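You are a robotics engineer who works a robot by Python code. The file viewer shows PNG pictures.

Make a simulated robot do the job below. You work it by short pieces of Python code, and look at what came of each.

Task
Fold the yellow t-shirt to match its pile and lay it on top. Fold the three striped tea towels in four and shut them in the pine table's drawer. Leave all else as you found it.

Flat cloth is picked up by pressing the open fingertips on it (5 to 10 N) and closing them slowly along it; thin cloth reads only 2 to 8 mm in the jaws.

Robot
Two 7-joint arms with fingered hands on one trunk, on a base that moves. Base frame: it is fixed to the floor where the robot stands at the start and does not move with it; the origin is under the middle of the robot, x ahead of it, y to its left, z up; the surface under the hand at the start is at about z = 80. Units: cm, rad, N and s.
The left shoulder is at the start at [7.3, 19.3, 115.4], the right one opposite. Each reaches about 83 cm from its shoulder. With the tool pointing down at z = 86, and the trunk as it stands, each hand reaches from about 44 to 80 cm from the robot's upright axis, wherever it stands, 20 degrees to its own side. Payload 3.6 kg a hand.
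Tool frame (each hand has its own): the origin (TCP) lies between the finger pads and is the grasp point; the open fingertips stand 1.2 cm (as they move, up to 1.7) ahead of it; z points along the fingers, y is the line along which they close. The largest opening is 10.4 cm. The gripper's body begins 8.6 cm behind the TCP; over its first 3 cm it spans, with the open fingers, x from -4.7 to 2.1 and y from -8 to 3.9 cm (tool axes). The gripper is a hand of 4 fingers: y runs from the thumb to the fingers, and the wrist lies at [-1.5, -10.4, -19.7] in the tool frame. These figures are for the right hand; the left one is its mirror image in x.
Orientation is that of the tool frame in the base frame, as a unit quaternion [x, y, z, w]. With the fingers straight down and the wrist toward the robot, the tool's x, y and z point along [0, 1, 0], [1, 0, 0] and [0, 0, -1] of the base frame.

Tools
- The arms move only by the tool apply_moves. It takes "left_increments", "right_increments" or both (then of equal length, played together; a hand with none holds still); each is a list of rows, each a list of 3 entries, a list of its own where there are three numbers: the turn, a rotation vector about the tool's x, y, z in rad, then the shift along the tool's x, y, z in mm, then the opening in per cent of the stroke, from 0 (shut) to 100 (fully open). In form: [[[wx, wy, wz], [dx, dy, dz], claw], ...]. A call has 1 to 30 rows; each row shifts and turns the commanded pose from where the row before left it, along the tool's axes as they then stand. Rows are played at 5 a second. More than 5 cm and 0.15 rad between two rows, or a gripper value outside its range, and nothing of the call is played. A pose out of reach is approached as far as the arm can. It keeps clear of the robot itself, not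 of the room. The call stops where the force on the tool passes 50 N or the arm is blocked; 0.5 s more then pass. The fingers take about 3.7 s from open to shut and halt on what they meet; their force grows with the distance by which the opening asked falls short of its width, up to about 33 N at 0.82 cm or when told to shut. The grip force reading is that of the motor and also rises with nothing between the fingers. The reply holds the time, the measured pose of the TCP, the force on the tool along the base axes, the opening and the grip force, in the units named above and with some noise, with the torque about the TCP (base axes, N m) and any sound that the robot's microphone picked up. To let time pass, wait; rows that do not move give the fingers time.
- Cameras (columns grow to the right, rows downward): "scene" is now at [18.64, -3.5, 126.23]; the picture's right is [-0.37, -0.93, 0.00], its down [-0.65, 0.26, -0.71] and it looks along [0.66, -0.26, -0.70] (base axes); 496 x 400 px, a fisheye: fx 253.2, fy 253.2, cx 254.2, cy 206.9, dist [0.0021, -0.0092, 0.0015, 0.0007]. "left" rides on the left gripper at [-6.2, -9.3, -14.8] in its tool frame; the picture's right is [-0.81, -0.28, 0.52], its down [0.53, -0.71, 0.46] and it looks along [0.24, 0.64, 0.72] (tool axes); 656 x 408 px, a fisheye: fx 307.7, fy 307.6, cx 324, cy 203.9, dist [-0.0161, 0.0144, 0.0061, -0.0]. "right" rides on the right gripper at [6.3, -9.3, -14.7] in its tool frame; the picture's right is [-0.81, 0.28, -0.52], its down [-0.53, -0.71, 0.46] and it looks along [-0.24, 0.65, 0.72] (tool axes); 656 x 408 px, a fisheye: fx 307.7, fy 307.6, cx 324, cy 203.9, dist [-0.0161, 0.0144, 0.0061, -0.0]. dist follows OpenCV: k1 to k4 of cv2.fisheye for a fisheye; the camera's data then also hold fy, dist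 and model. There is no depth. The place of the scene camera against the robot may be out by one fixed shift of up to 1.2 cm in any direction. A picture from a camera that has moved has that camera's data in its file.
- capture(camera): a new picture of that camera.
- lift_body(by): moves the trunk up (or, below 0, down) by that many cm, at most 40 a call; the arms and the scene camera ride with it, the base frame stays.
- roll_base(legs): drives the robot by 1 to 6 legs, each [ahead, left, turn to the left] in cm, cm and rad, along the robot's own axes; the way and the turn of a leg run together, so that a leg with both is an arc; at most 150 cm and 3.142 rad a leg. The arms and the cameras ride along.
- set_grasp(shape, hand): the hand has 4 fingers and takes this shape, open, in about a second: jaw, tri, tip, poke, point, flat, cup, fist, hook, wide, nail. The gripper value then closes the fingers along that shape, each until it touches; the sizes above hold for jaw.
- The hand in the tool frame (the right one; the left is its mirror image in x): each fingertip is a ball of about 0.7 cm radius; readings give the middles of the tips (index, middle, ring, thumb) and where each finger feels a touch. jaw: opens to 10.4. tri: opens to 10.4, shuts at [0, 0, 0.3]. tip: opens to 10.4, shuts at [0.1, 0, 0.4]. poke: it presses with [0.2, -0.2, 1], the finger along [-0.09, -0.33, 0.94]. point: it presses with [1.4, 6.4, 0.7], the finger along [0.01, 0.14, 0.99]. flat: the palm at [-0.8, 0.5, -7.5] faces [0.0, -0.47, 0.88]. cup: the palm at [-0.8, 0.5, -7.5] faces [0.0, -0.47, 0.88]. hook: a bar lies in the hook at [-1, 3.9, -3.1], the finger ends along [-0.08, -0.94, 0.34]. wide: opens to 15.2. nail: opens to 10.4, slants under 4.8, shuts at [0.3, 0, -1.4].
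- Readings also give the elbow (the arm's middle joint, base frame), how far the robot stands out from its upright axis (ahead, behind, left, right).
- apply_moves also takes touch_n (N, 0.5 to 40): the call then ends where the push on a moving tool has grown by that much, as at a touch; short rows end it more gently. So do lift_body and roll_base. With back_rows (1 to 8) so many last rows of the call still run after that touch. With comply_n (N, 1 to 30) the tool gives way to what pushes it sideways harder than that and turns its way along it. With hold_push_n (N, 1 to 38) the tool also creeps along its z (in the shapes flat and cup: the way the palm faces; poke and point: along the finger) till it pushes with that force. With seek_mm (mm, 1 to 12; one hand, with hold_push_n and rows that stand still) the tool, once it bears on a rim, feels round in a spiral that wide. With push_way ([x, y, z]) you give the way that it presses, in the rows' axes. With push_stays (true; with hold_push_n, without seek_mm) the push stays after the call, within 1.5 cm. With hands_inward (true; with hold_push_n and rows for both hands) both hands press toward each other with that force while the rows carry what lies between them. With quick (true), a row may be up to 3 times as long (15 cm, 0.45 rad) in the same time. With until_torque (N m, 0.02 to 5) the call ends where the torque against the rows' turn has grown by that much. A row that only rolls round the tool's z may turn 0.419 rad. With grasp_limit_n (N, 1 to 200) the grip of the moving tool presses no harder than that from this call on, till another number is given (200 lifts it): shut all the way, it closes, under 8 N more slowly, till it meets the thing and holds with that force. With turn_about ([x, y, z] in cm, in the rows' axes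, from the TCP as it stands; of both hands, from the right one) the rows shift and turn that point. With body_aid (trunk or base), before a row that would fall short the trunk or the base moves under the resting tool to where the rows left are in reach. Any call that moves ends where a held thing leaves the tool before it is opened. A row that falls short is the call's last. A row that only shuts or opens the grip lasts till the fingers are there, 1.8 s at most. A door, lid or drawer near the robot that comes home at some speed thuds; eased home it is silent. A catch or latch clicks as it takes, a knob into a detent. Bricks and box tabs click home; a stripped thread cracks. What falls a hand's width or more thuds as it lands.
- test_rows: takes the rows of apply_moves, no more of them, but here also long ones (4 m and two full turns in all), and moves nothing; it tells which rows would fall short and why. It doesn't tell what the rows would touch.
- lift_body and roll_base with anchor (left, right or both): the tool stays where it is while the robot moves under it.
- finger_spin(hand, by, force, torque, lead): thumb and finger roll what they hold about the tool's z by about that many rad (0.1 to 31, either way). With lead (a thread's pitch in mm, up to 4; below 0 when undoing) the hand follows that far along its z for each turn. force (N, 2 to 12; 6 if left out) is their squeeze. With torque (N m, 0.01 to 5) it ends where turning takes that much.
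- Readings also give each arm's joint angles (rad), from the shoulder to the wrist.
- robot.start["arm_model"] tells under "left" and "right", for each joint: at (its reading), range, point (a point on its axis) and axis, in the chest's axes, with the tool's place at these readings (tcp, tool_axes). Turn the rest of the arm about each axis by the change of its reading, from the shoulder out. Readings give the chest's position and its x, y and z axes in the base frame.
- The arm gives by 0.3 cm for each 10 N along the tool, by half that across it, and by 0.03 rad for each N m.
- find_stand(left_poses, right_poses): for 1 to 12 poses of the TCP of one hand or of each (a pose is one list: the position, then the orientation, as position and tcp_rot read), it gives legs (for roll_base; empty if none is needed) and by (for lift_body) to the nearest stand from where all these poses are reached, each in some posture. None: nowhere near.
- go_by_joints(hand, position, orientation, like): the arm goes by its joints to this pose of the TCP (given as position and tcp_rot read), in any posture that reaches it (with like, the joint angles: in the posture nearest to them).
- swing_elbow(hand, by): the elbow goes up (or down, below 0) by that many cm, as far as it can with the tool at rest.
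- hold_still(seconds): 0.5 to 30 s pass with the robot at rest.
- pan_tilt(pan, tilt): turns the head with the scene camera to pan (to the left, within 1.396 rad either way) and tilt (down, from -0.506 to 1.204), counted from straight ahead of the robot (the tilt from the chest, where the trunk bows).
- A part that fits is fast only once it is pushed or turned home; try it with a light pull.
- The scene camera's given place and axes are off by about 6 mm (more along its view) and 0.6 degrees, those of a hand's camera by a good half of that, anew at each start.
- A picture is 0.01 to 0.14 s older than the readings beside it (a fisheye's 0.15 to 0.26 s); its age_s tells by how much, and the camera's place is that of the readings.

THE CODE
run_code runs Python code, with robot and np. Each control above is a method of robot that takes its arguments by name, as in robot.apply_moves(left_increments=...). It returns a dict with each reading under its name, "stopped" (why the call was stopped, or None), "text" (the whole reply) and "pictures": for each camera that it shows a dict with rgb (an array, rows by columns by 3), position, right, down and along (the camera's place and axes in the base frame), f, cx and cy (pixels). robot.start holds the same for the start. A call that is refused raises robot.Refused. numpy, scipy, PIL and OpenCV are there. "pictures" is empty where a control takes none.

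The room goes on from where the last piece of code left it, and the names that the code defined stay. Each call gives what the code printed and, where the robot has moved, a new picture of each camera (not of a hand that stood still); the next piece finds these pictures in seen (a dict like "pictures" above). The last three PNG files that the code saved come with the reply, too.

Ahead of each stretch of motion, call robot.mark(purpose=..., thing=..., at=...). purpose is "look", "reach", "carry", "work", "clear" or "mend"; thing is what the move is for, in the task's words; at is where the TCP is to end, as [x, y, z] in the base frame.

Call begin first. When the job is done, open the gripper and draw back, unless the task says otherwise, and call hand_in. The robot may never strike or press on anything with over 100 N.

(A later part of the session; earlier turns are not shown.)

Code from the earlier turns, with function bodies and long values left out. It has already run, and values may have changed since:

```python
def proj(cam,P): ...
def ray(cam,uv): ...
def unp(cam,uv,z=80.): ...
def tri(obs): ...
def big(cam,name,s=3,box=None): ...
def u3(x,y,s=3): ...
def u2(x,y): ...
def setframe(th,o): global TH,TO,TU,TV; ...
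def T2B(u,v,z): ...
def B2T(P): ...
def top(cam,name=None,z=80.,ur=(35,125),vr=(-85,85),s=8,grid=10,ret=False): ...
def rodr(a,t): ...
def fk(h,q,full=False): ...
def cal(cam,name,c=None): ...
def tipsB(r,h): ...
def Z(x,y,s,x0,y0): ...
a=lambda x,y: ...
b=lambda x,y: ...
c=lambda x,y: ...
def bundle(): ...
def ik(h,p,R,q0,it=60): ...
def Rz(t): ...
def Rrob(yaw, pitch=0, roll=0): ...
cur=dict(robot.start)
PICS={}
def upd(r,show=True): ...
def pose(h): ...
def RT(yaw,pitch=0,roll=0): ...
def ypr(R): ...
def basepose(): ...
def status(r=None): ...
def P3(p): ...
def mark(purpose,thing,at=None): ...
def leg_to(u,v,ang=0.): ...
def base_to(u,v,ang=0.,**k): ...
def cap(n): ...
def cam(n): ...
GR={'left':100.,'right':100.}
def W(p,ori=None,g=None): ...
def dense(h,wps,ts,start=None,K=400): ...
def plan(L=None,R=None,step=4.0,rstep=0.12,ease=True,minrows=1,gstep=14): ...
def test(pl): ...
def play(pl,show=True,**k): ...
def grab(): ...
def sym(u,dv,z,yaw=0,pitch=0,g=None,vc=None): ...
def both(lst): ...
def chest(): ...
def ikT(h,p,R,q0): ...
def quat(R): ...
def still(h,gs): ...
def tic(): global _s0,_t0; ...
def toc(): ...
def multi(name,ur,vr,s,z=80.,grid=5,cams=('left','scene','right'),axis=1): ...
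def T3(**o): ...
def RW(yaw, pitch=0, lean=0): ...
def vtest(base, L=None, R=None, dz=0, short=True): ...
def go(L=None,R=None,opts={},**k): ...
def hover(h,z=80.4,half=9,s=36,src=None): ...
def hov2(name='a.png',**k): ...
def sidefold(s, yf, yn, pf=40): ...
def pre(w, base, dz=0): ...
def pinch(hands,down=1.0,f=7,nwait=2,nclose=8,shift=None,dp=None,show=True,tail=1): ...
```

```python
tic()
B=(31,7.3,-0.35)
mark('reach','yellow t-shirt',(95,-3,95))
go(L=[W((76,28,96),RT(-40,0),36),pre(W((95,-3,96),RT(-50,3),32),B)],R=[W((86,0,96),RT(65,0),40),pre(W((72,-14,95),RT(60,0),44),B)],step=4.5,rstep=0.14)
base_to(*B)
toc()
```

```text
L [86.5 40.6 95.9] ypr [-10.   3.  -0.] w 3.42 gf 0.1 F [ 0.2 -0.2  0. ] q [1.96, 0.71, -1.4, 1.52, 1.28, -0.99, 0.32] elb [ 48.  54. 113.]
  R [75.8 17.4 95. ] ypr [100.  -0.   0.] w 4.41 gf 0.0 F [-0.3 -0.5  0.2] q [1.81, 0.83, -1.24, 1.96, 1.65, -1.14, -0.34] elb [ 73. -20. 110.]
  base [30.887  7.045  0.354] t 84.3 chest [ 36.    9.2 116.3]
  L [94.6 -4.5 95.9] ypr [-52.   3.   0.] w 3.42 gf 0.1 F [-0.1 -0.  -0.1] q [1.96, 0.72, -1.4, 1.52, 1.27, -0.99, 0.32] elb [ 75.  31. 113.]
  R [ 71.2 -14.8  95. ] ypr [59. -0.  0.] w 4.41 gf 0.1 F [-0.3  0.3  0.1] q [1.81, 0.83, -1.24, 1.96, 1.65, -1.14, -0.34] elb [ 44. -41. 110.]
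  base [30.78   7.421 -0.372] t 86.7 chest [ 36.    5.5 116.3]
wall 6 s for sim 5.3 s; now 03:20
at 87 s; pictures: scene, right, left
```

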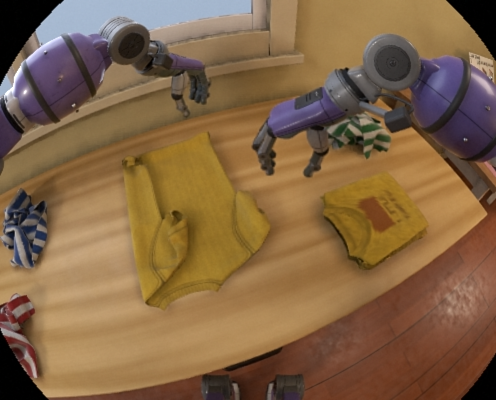

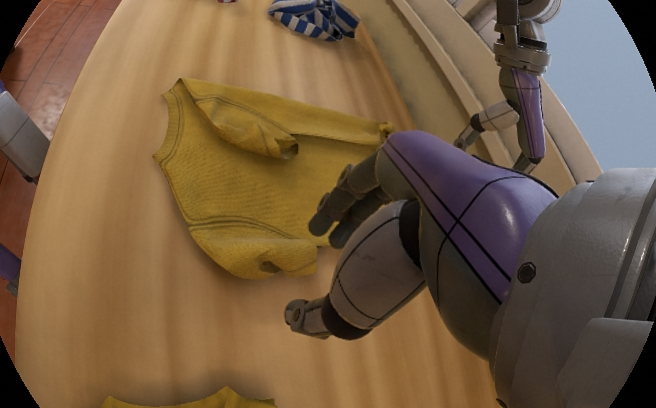

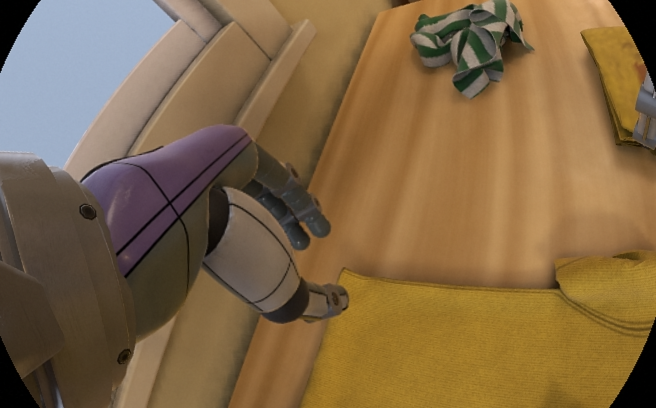

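```python
grab()
multi('a.png',(55,110),(-20,25),11,z=80.6)
big(PICS['right'],'b.png',4,(80,100,400,408)); big(PICS['left'],'c.png',4,(280,170,656,408))
```

```text
at 87 s; pictures: a.png, b.png, c.png
```

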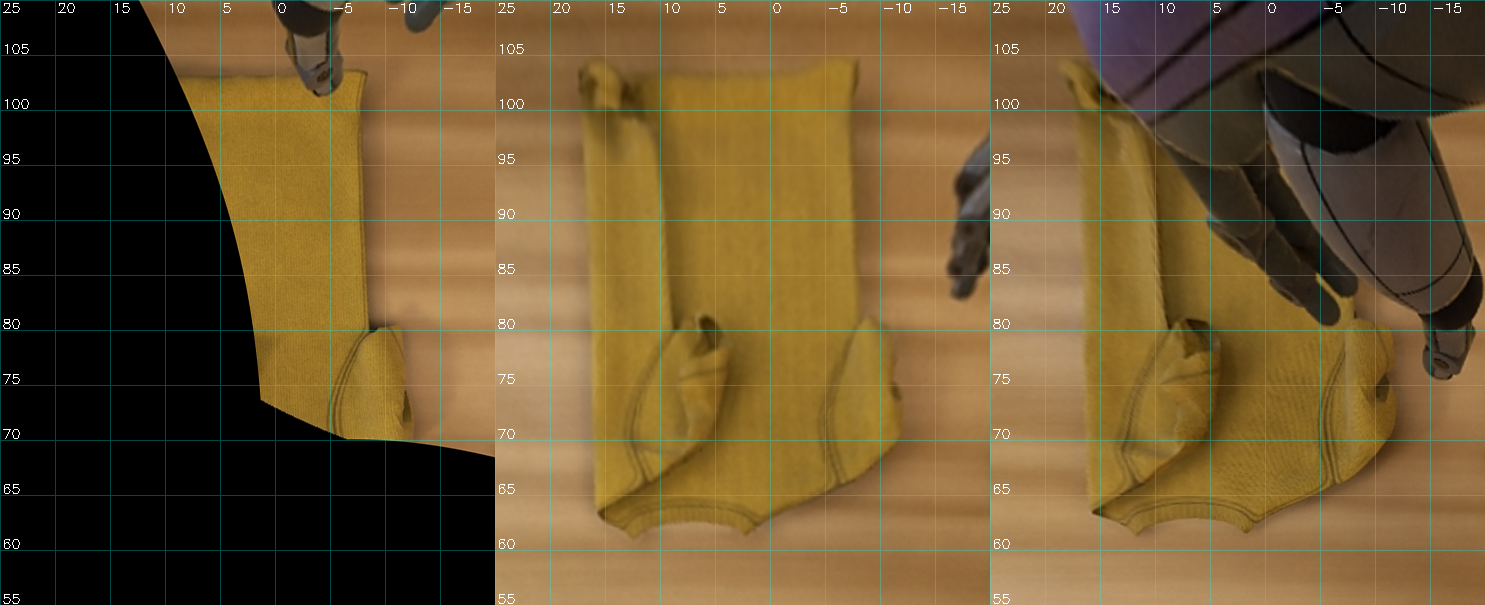

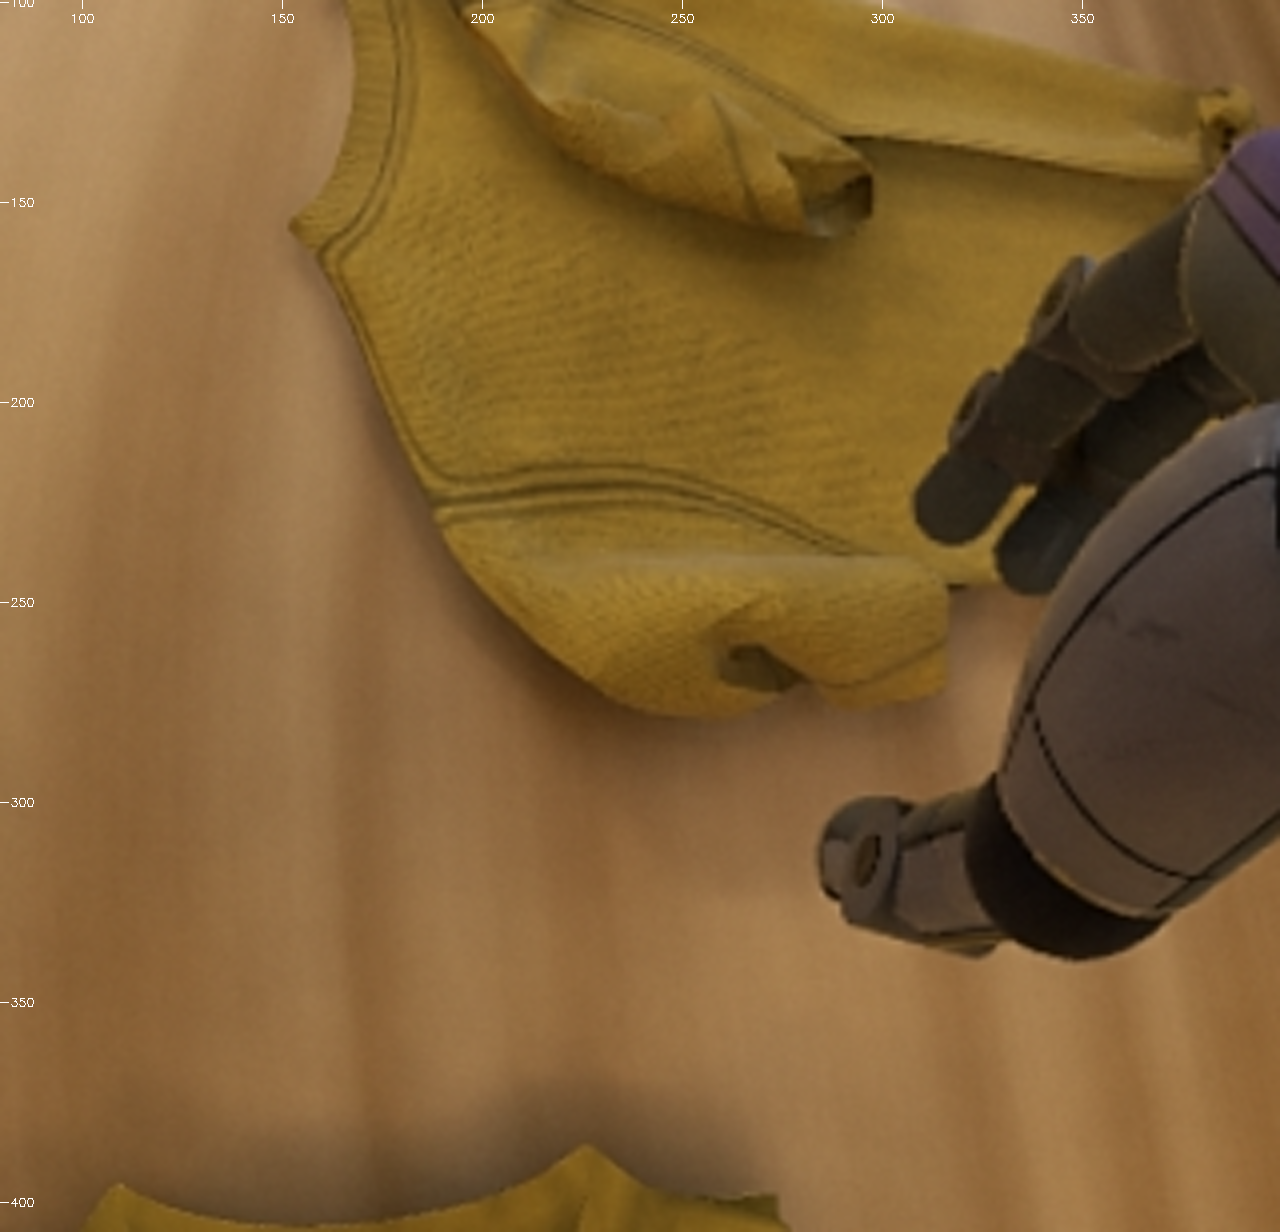

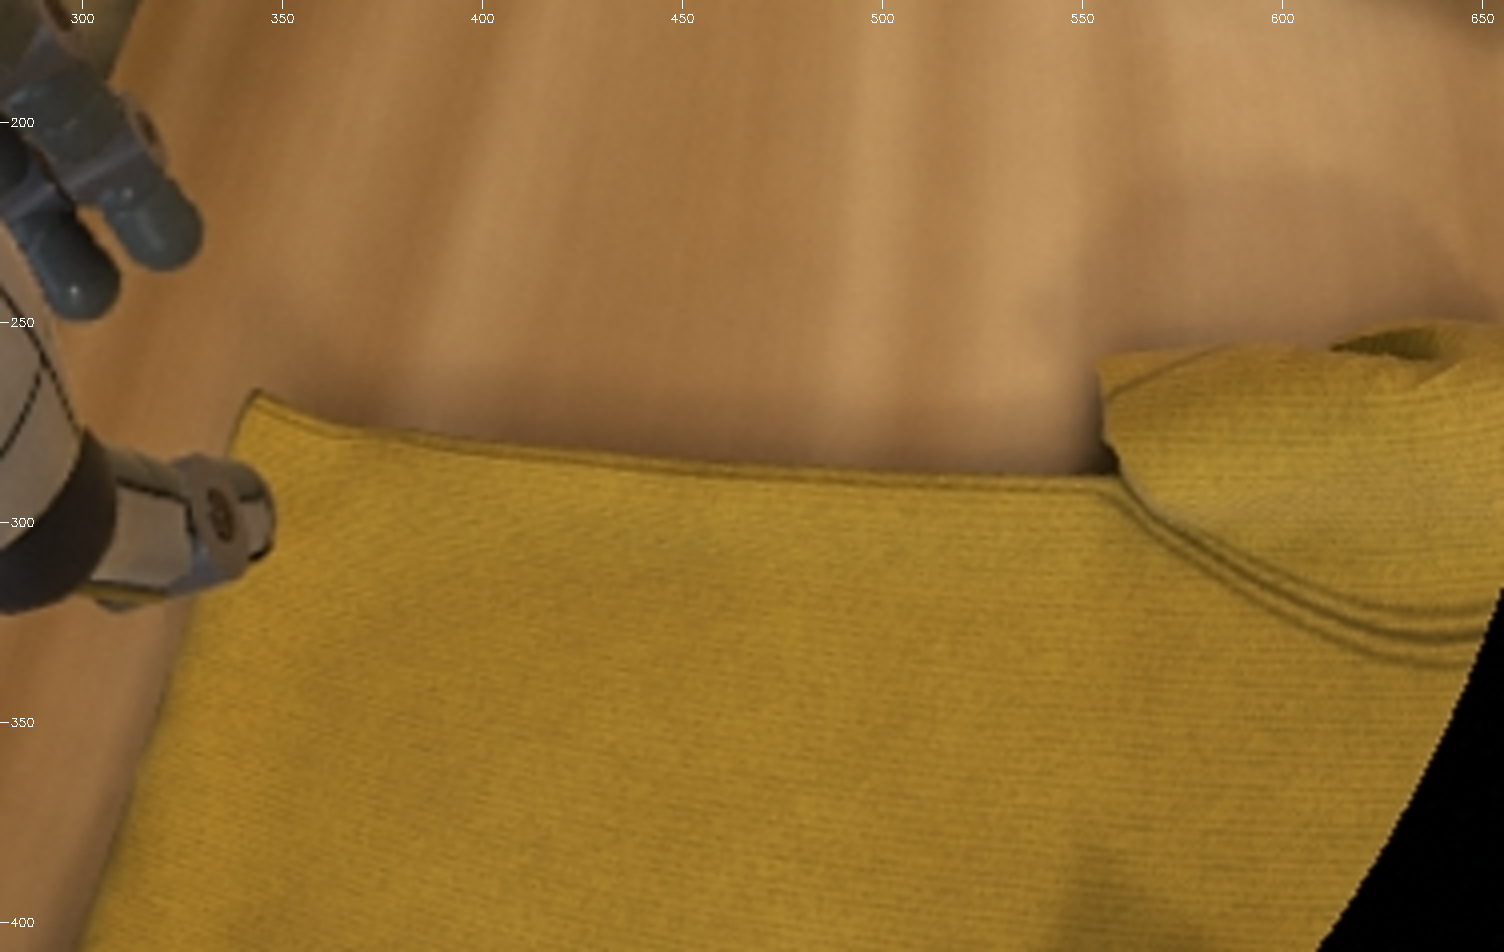

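```python
PH=[]
def grab():
    for n,cm in seen.items(): PICS[n]=cm
    PH.append((cur['time_s'],dict(PICS)))
grab()
big(PICS['scene'],'a.png',12,(115,145,215,285)); big(PICS['right'],'b.png',10,(185,85,310,170))
```

```text
at 87 s; pictures: a.png, b.png
```

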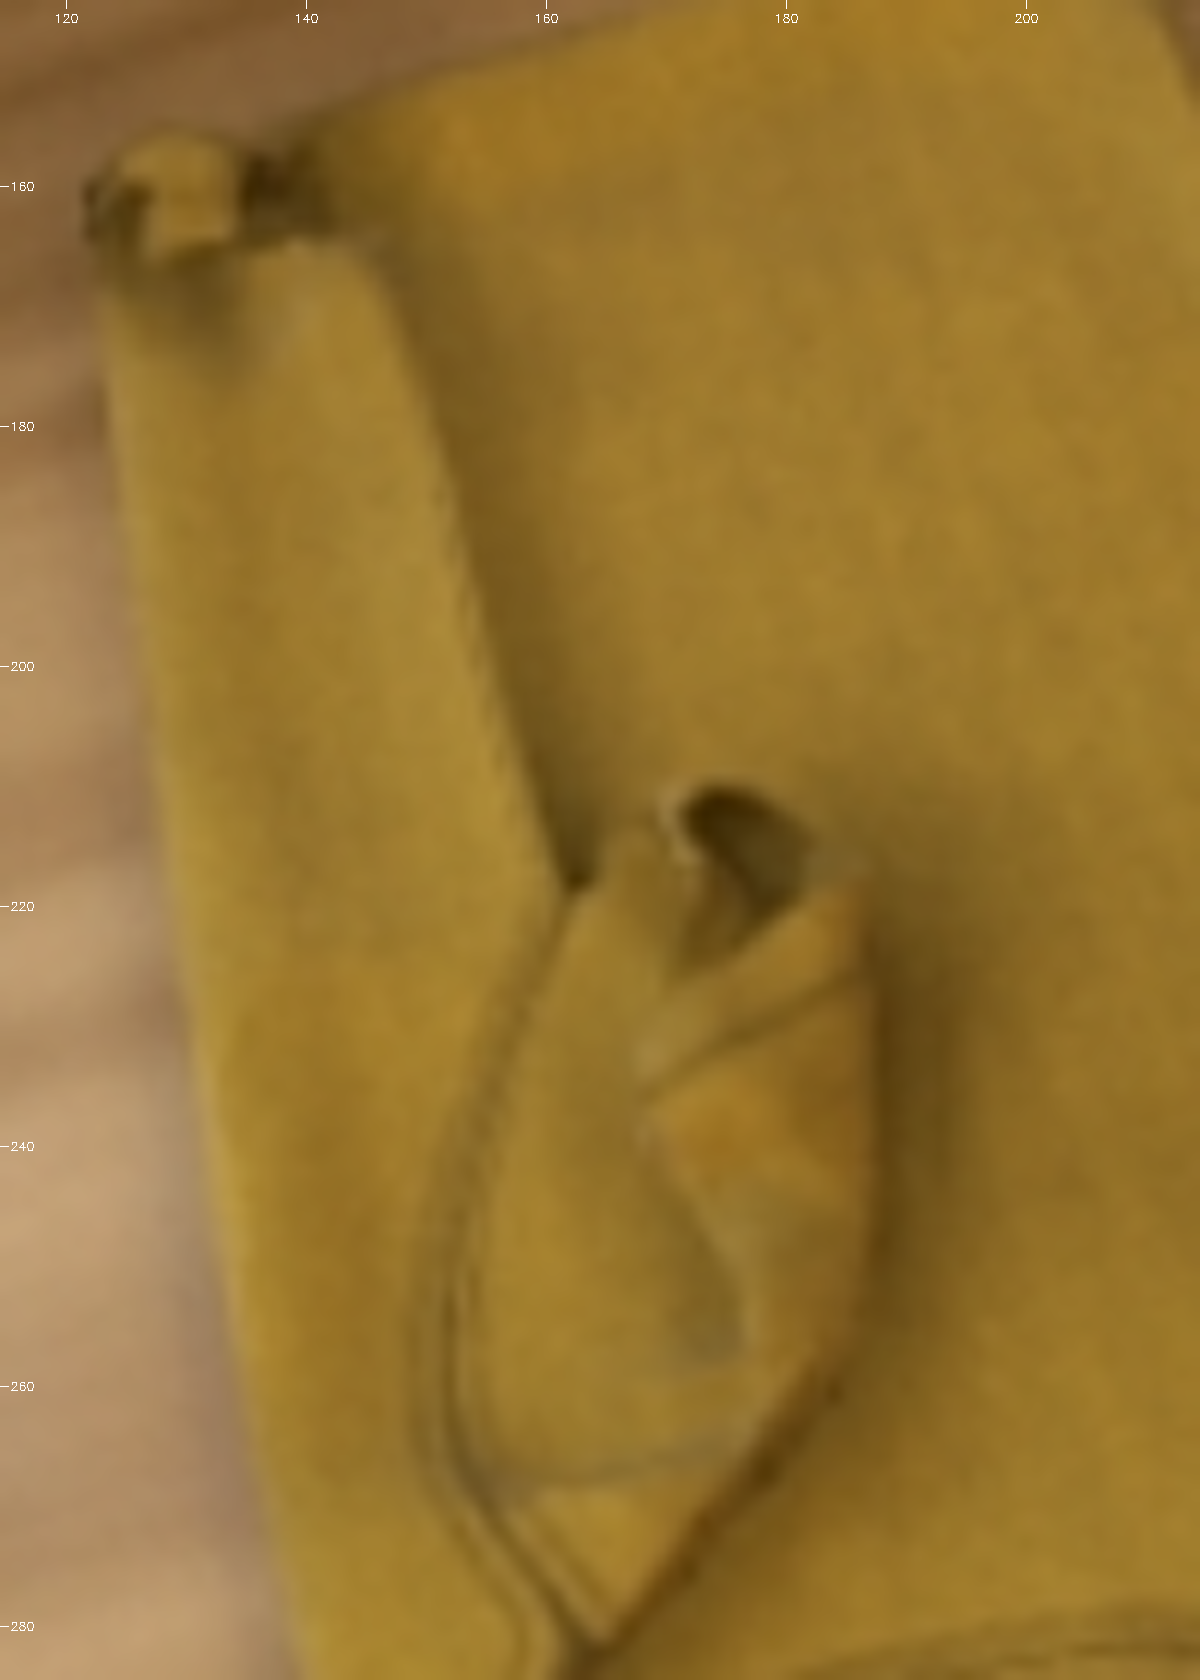

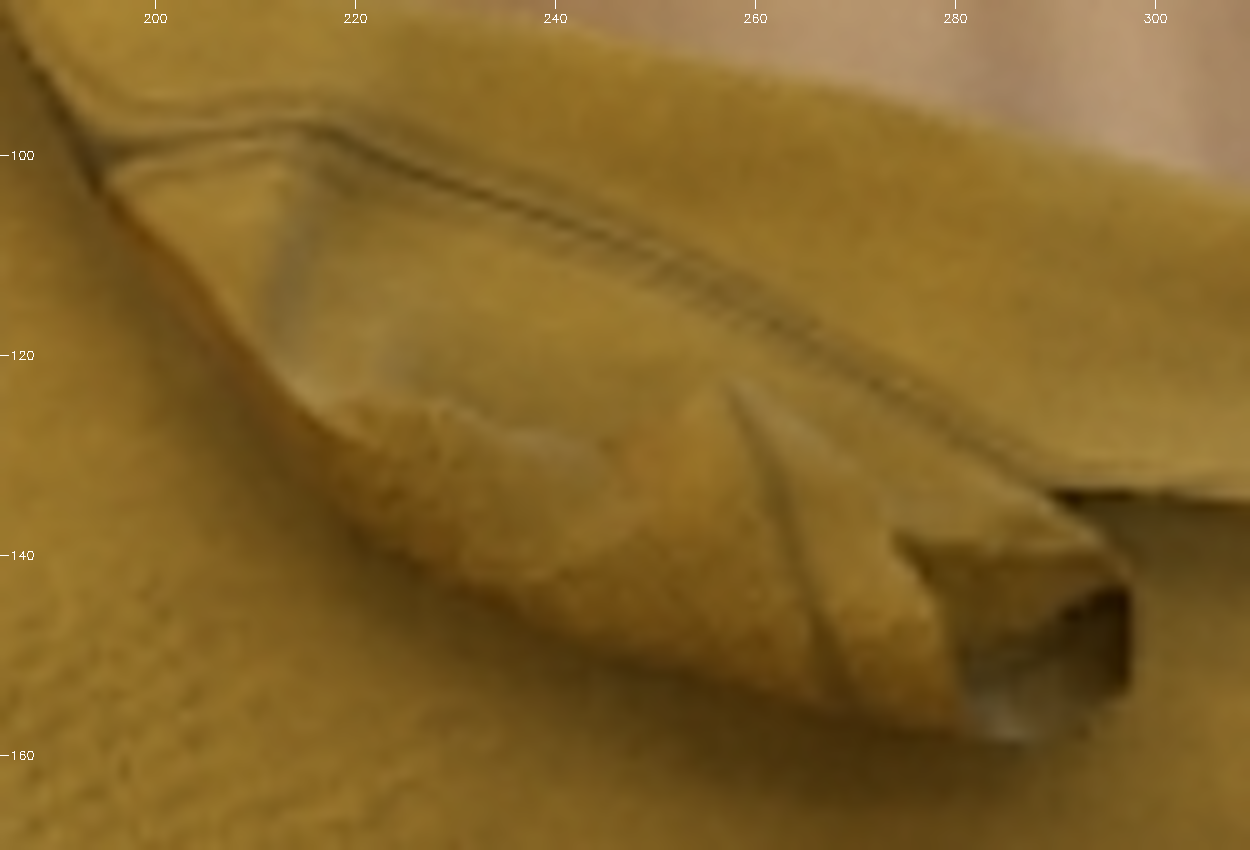

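```python
T3(scene=(168,236),right=(257,123))
T3(scene=(177,258),right=(224,124))
T3(scene=(162.5,218.5),right=(289,134))
T3(scene=(165,281),right=(194,103))
T3(scene=(186,225),right=(269,154))
T3(scene=(128,158),right=(385,124))
T3(scene=(207.5,131.5),left=(343.5,267.5))
```

```text
[74.3  7.9 82.3] [[0.1, 0.2], [0.3, -0.1]]
[69.9  7.4 81.3] [[-0.5, -0.7], [-1.2, 0.5]]
[79.9  8.5 80.7] [[0.1, 0.3], [0.4, -0.1]]
[66.  10.7 81. ] [[0.3, 0.4], [0.6, -0.3]]
[76.2  4.  81.2] [[0.2, 0.3], [0.6, -0.2]]
[99.3 14.4 83.2] [[0.4, 1.7], [2.4, -0.7]]
[102.   -7.7  82.4] [[0.5, -0.3], [-0.1, 1.6]]
at 87 s; pictures: none, as the robot has not moved
```

```python
tic()
mark('work','yellow t-shirt',(72.5,-3,83))
go(R=[W((72.5,3,89),RT(72,-12),44),W((73,7.8,85.5),RT(75,-18)),W((73,7.7,83.2),RT(75,-18))],L=[W((96,-4.5,93),RT(-55,3),32),W((97,-5,91),RT(-60,3),31),W((97,-5,90),RT(-62,3),30)])
go(R=[W((72.7,2,83.0),RT(75,-18)),W((72.3,-3,82.9),RT(75,-18)),W((71.5,-6.5,86),RT(75,-8)),W((71,-9.8,85.5),RT(75,3),48)],
   L=[W((97.2,-5.3,88),RT(-64,3)),W((97.3,-5.5,86),RT(-66,3)),W((97.4,-5.6,84.5),RT(-68,3)),W((97.4,-5.7,83.4),RT(-68,3),30)],step=2.2)
toc()
```

```text
L [97.  -5.1 90. ] ypr [-62.   3.   0.] w 3.14 gf 0.0 F [-0.2 -0.1  0.1] q [1.85, 0.64, -1.37, 1.29, 1.44, -0.87, -0.11] elb [ 75.  29. 110.]
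  R [73.   7.7 83.1] ypr [ 75. -18.   0.] w 4.41 gf 0.0 F [-0.4  0.3  0.4] q [1.79, 0.01, -1.58, 1.55, 1.33, -1.23, -0.15] elb [ 59. -22. 106.]
  base [30.783  7.412 -0.374] t 88.7 chest [ 36.    5.5 116.3]
  L [97.4 -5.7 83.4] ypr [-68.   3.  -0.] w 3.14 gf 0.1 F [-0.2  0.   0.1] q [1.73, 0.55, -1.34, 1.09, 1.54, -0.81, -0.39] elb [ 75.  26. 106.]
  R [71.1 -9.9 85.4] ypr [75.  3. -0.] w 4.83 gf 0.0 F [-0.4 -0.   0.4] q [1.65, 0.7, -1.35, 1.83, 1.68, -1.02, -0.72] elb [ 46. -38. 105.]
  base [30.78   7.421 -0.374] t 91.3 chest [ 36.    5.4 116.2]
wall 69 s for sim 4.6 s; now 03:22
at 91 s; pictures: scene, right, left
```

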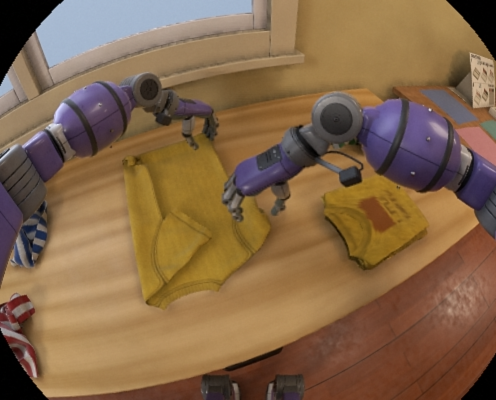

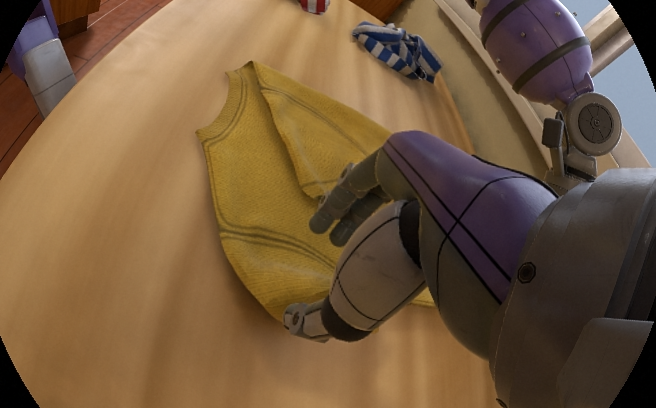

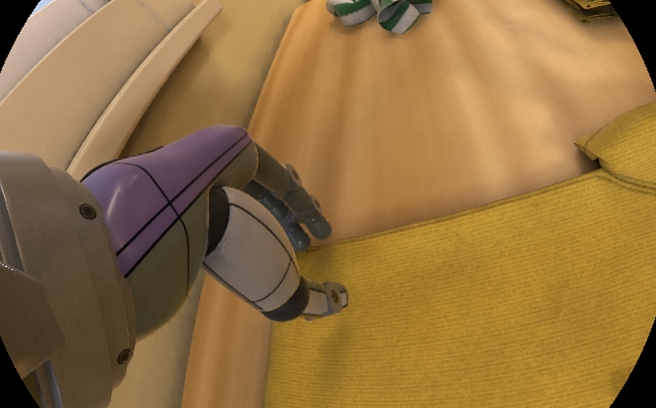

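```python
grab(); hov2(z=81); multi('b.png',(55,110),(-20,25),11,z=80.8)
```

```text
at 91 s; pictures: a.png, b.png
```

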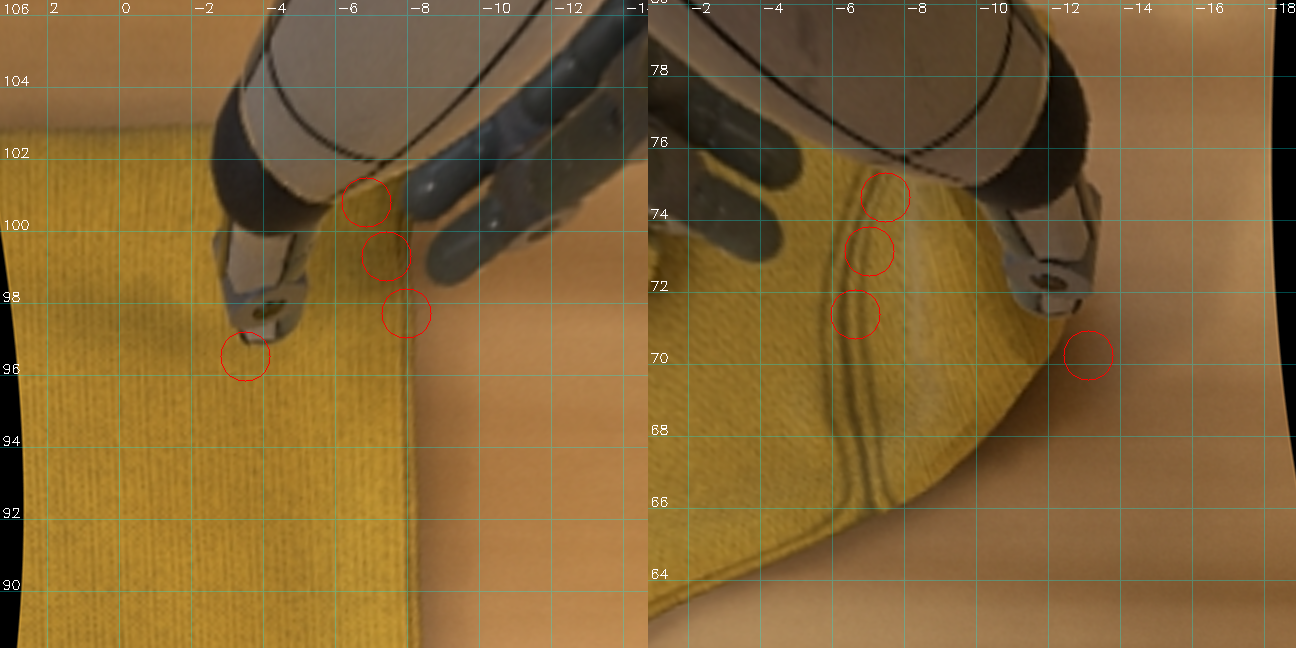

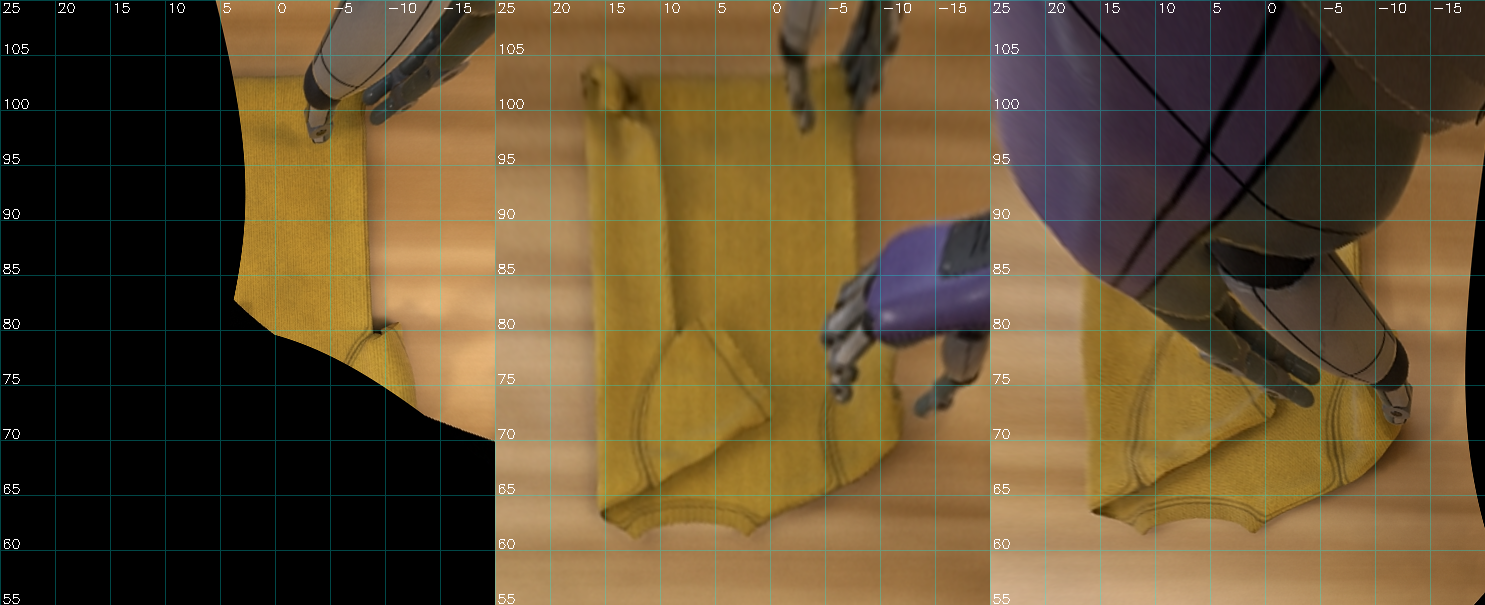

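```python
def pinchT(L=None,R=None,f=7,nwait=2,nclose=8,shift=None,nd=2,tail=1):
    # L,R: (target TCP in table frame just above the contact, orientation or None)
    pl={}
    for h,w in(('left',L),('right',R)):
        if w is None: continue
        g=GR[h]; rows=plan(**{h[0].upper():[W(w[0],w[1],g)]},minrows=nd,ease=False,step=4.5,rstep=.14)[h+'_increments']
        assert len(rows)==nd,len(rows)
        rows+=[[[0,0,0],[0,0,0],g]]*nwait
        sh=(shift or {}).get(h,0)
        rows+=[[[0,0,0],[0,sh*10/nclose,0],round(g*(1-(i+1)/nclose),1)] for i in range(nclose)]+[[[0,0,0],[0,0,0],0]]*tail
        pl[h+'_increments']=rows
    r=play(pl,True,hold_push_n=f)
    for k in pl: print(k,cur[k.split('_')[0]+'_fingertips'])
    return r
tic()
mark('work','yellow t-shirt',(71.5,-9.5,81.2))
pinchT(L=((97.4,-6.2,81.9),None),R=((71.2,-11.2,82.3),RT(75,5)),shift={'left':-1.0,'right':1.7},nd=3,nwait=1)
toc()
```

```text
L [97.1 -5.5 81.1] ypr [-68.   3.   0.] w 0.92 gf 11.8 F [ 0.9 -1.9  8.7] q [1.68, 0.55, -1.33, 1.08, 1.53, -0.77, -0.42] elb [ 74.  26. 105.]
  R [71.7 -9.4 81.1] ypr [75.  5. -0.] w 1.39 gf 12.0 F [-0.6 -0.5  7.8] q [1.55, 0.66, -1.36, 1.74, 1.65, -0.96, -0.81] elb [ 46. -37. 102.]
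  base [30.783  7.412 -0.374] t 94.4 chest [ 35.9   5.5 116.2]
left_increments [[-0.55, 1.01, 0.38], [1.12, 0.96, 0.29], [2.73, 0.72, -0.01], [-0.07, -0.49, 0.04]]
right_increments [[0.55, 1.03, 0.25], [-1.15, 1.12, 0.13], [-2.8, 1.02, 0.02], [0.15, -0.56, 0.04]]
wall 94 s for sim 3.1 s; now 03:24
at 94 s; pictures: scene, right, left
```

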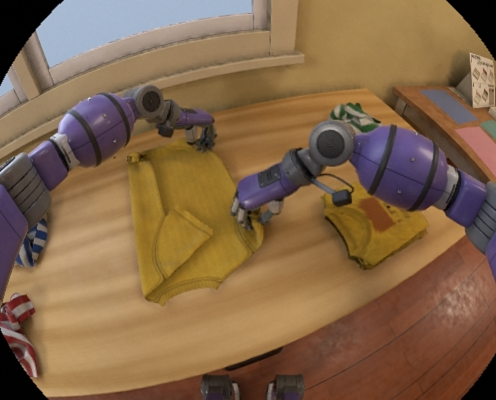

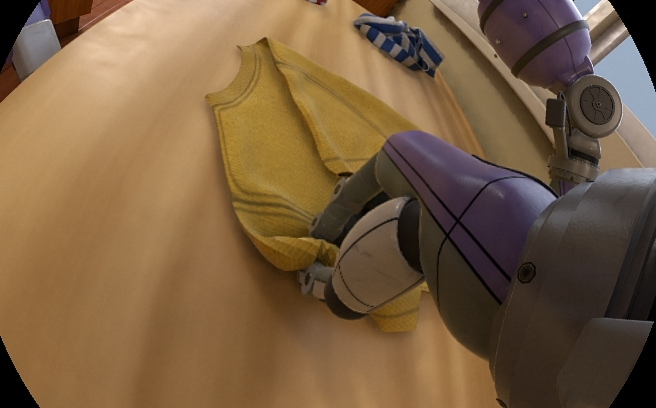

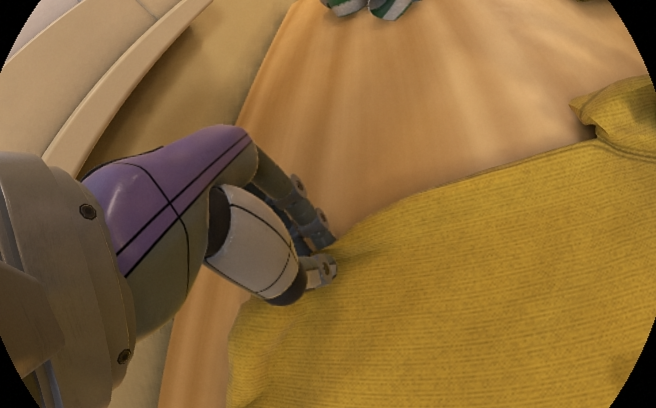

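```python
tic()
mark('work','yellow t-shirt',(71.7,6.3,83.2))
go(R=[W((71.7,-7,85.6),RT(77,0)),W((71.7,-1.6,88.2),RT(80,-8)),W((71.7,3.3,86.4),RT(83,-18)),W((71.7,6.3,83.4),RT(85,-25))],
   L=[W((97.2,-4.3,83.8),RT(-70,10)),W((97.3,-1.2,85.4),RT(-73,22)),W((97.4,2,84.6),RT(-76,33)),W((97.5,4.6,83),RT(-78,38))],step=2.0,rstep=0.1)
toc()
```

```text
L [97.4  4.8 82.6] ypr [-78.  37.  -0.] w 0.36 gf 11.9 F [-0.5 -0.1  0.9] q [1.21, 0.72, -0.67, 1.01, 2.27, -0.93, -1.55] elb [68. 34. 98.]
  R [71.7  6.3 83.1] ypr [ 85. -25.   0.] w 0.57 gf 12.0 F [-0.1  0.1  0.6] q [1.83, -0.02, -1.61, 1.53, 1.39, -1.33, -0.3] elb [ 60. -21. 107.]
  base [30.783  7.412 -0.374] t 97.3 chest [ 36.    5.5 116.3]
wall 91 s for sim 2.9 s; now 03:26
at 98 s; pictures: scene, right, left
```

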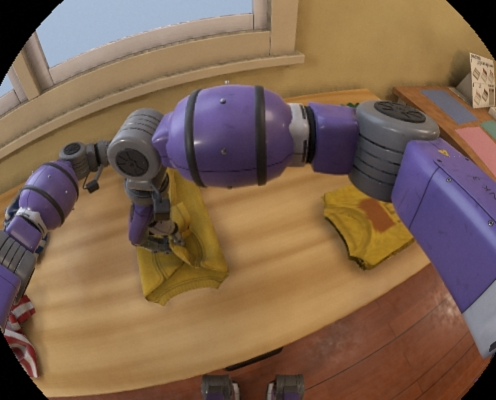

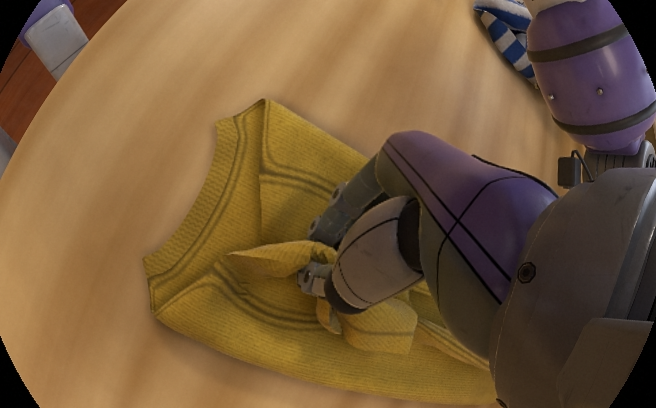

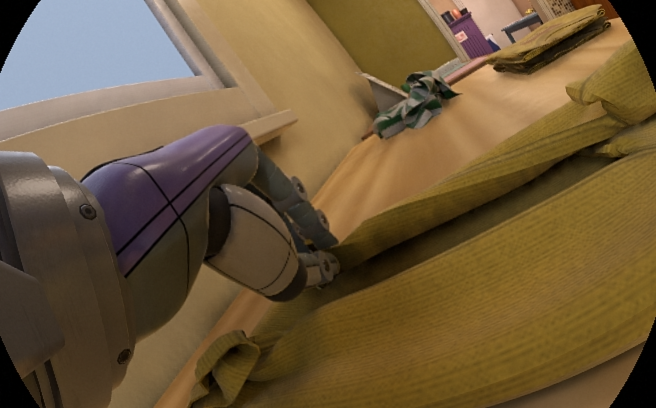

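```python
grab(); multi('b.png',(55,110),(-15,25),12.5,z=80.8)
```

```text
at 98 s; pictures: b.png
```

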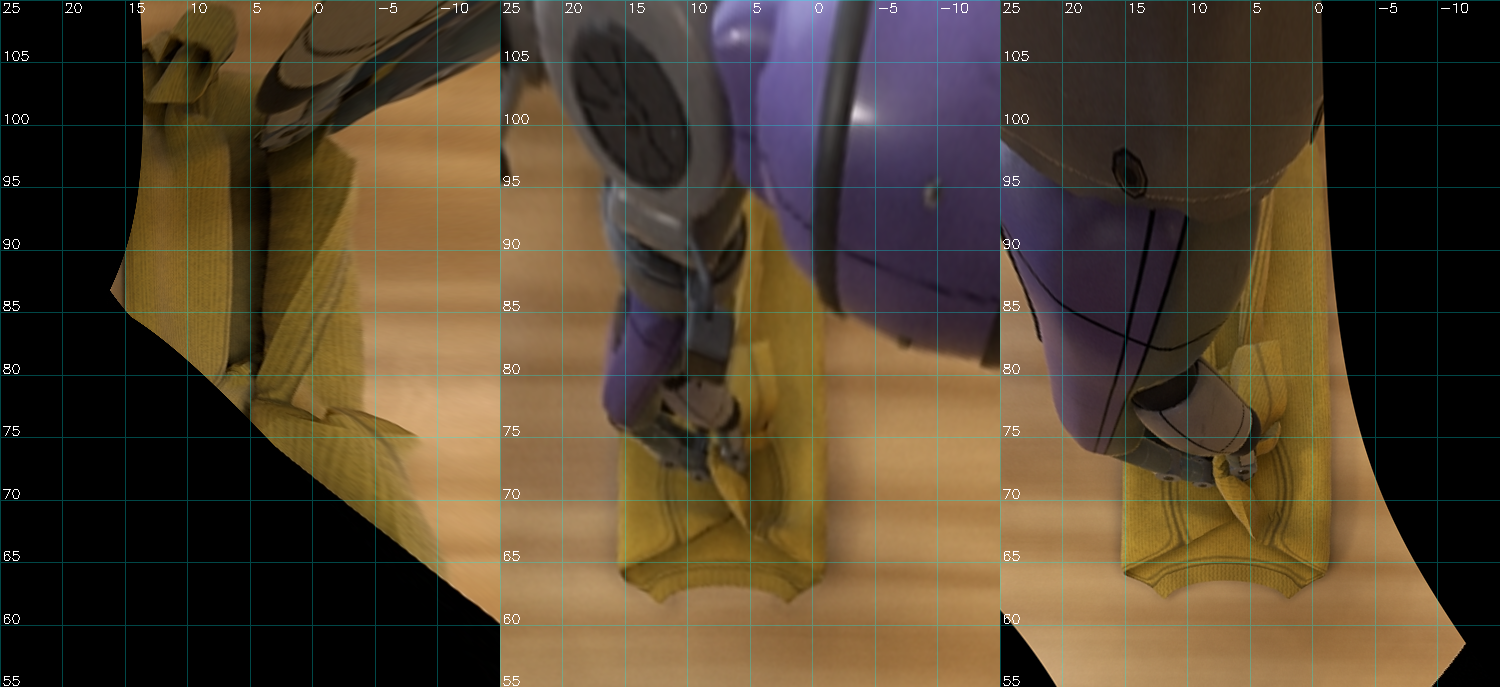

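```python
tic()
mark('clear','yellow t-shirt',(70,14,93))
go(R=[W((71.7,5.6,83.4),RT(85,-20),12),W((72.2,5.2,84.6),RT(84,0),40),W((73.5,5.0,84.0),RT(82,15),56),W((73.3,12,83.7),RT(80,15),45),W((72.8,17.5,83.4),RT(80,15),40),W((70,14,93),RT(70,0),40)],
   L=[W((97.5,4.4,82.8),RT(-78,36),12),W((97.5,5.5,82.9),RT(-77,28),22),W((97.8,8.5,83.4),RT(-74,15),24),W((97.5,12,88),RT(-60,5),26),W((96,16,93),RT(-40,0),30),W((94,20,96),RT(-25,0),30)],step=2.4,rstep=0.13,gstep=8)
toc()
```

```text
L [94.  19.9 96. ] ypr [-25.  -0.  -0.] w 3.14 gf 0.2 F [ 0.1 -0.1  0.1] q [1.74, 1.31, -1.15, 1.86, 1.21, -1.1, 0.52] elb [ 65.  46. 113.]
  R [70.  14.  92.9] ypr [70. -0.  0.] w 4.12 gf 0.0 F [-0.5 -0.2 -0.1] q [1.8, 0.06, -1.4, 1.85, 1.25, -1.15, 0.15] elb [ 59. -23. 107.]
  base [30.78   7.421 -0.374] t 101.9 chest [ 36.    5.5 116.2]
wall 115 s for sim 4.6 s; now 03:28
at 102 s; pictures: scene, right, left
```

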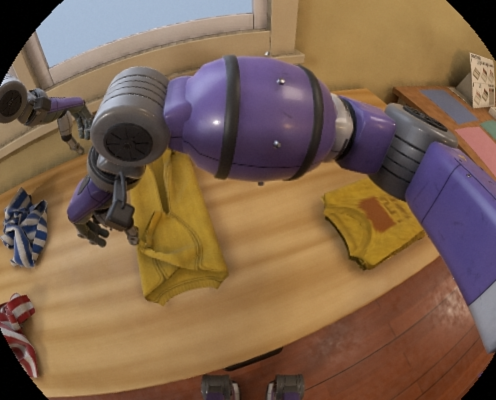

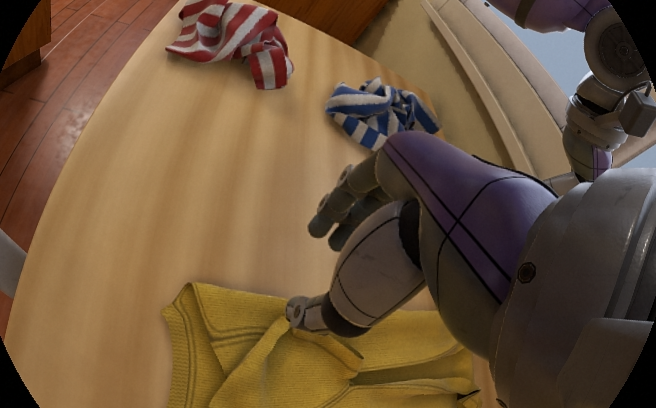

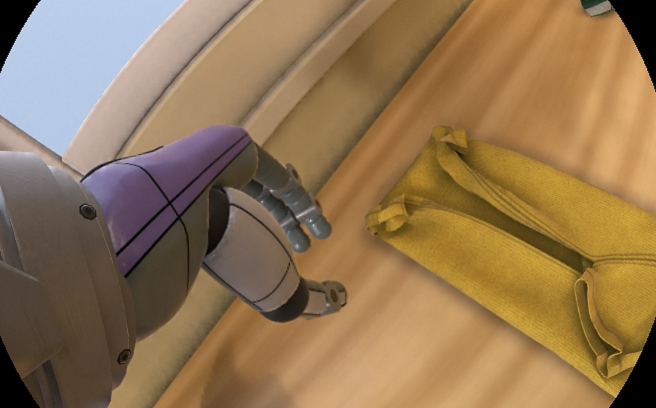

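```python
grab(); multi('a.png',(55,110),(-15,25),12.5,z=80.8); big(PICS['left'],'b.png',6,(350,110,600,300))
```

```text
at 102 s; pictures: a.png, b.png
```

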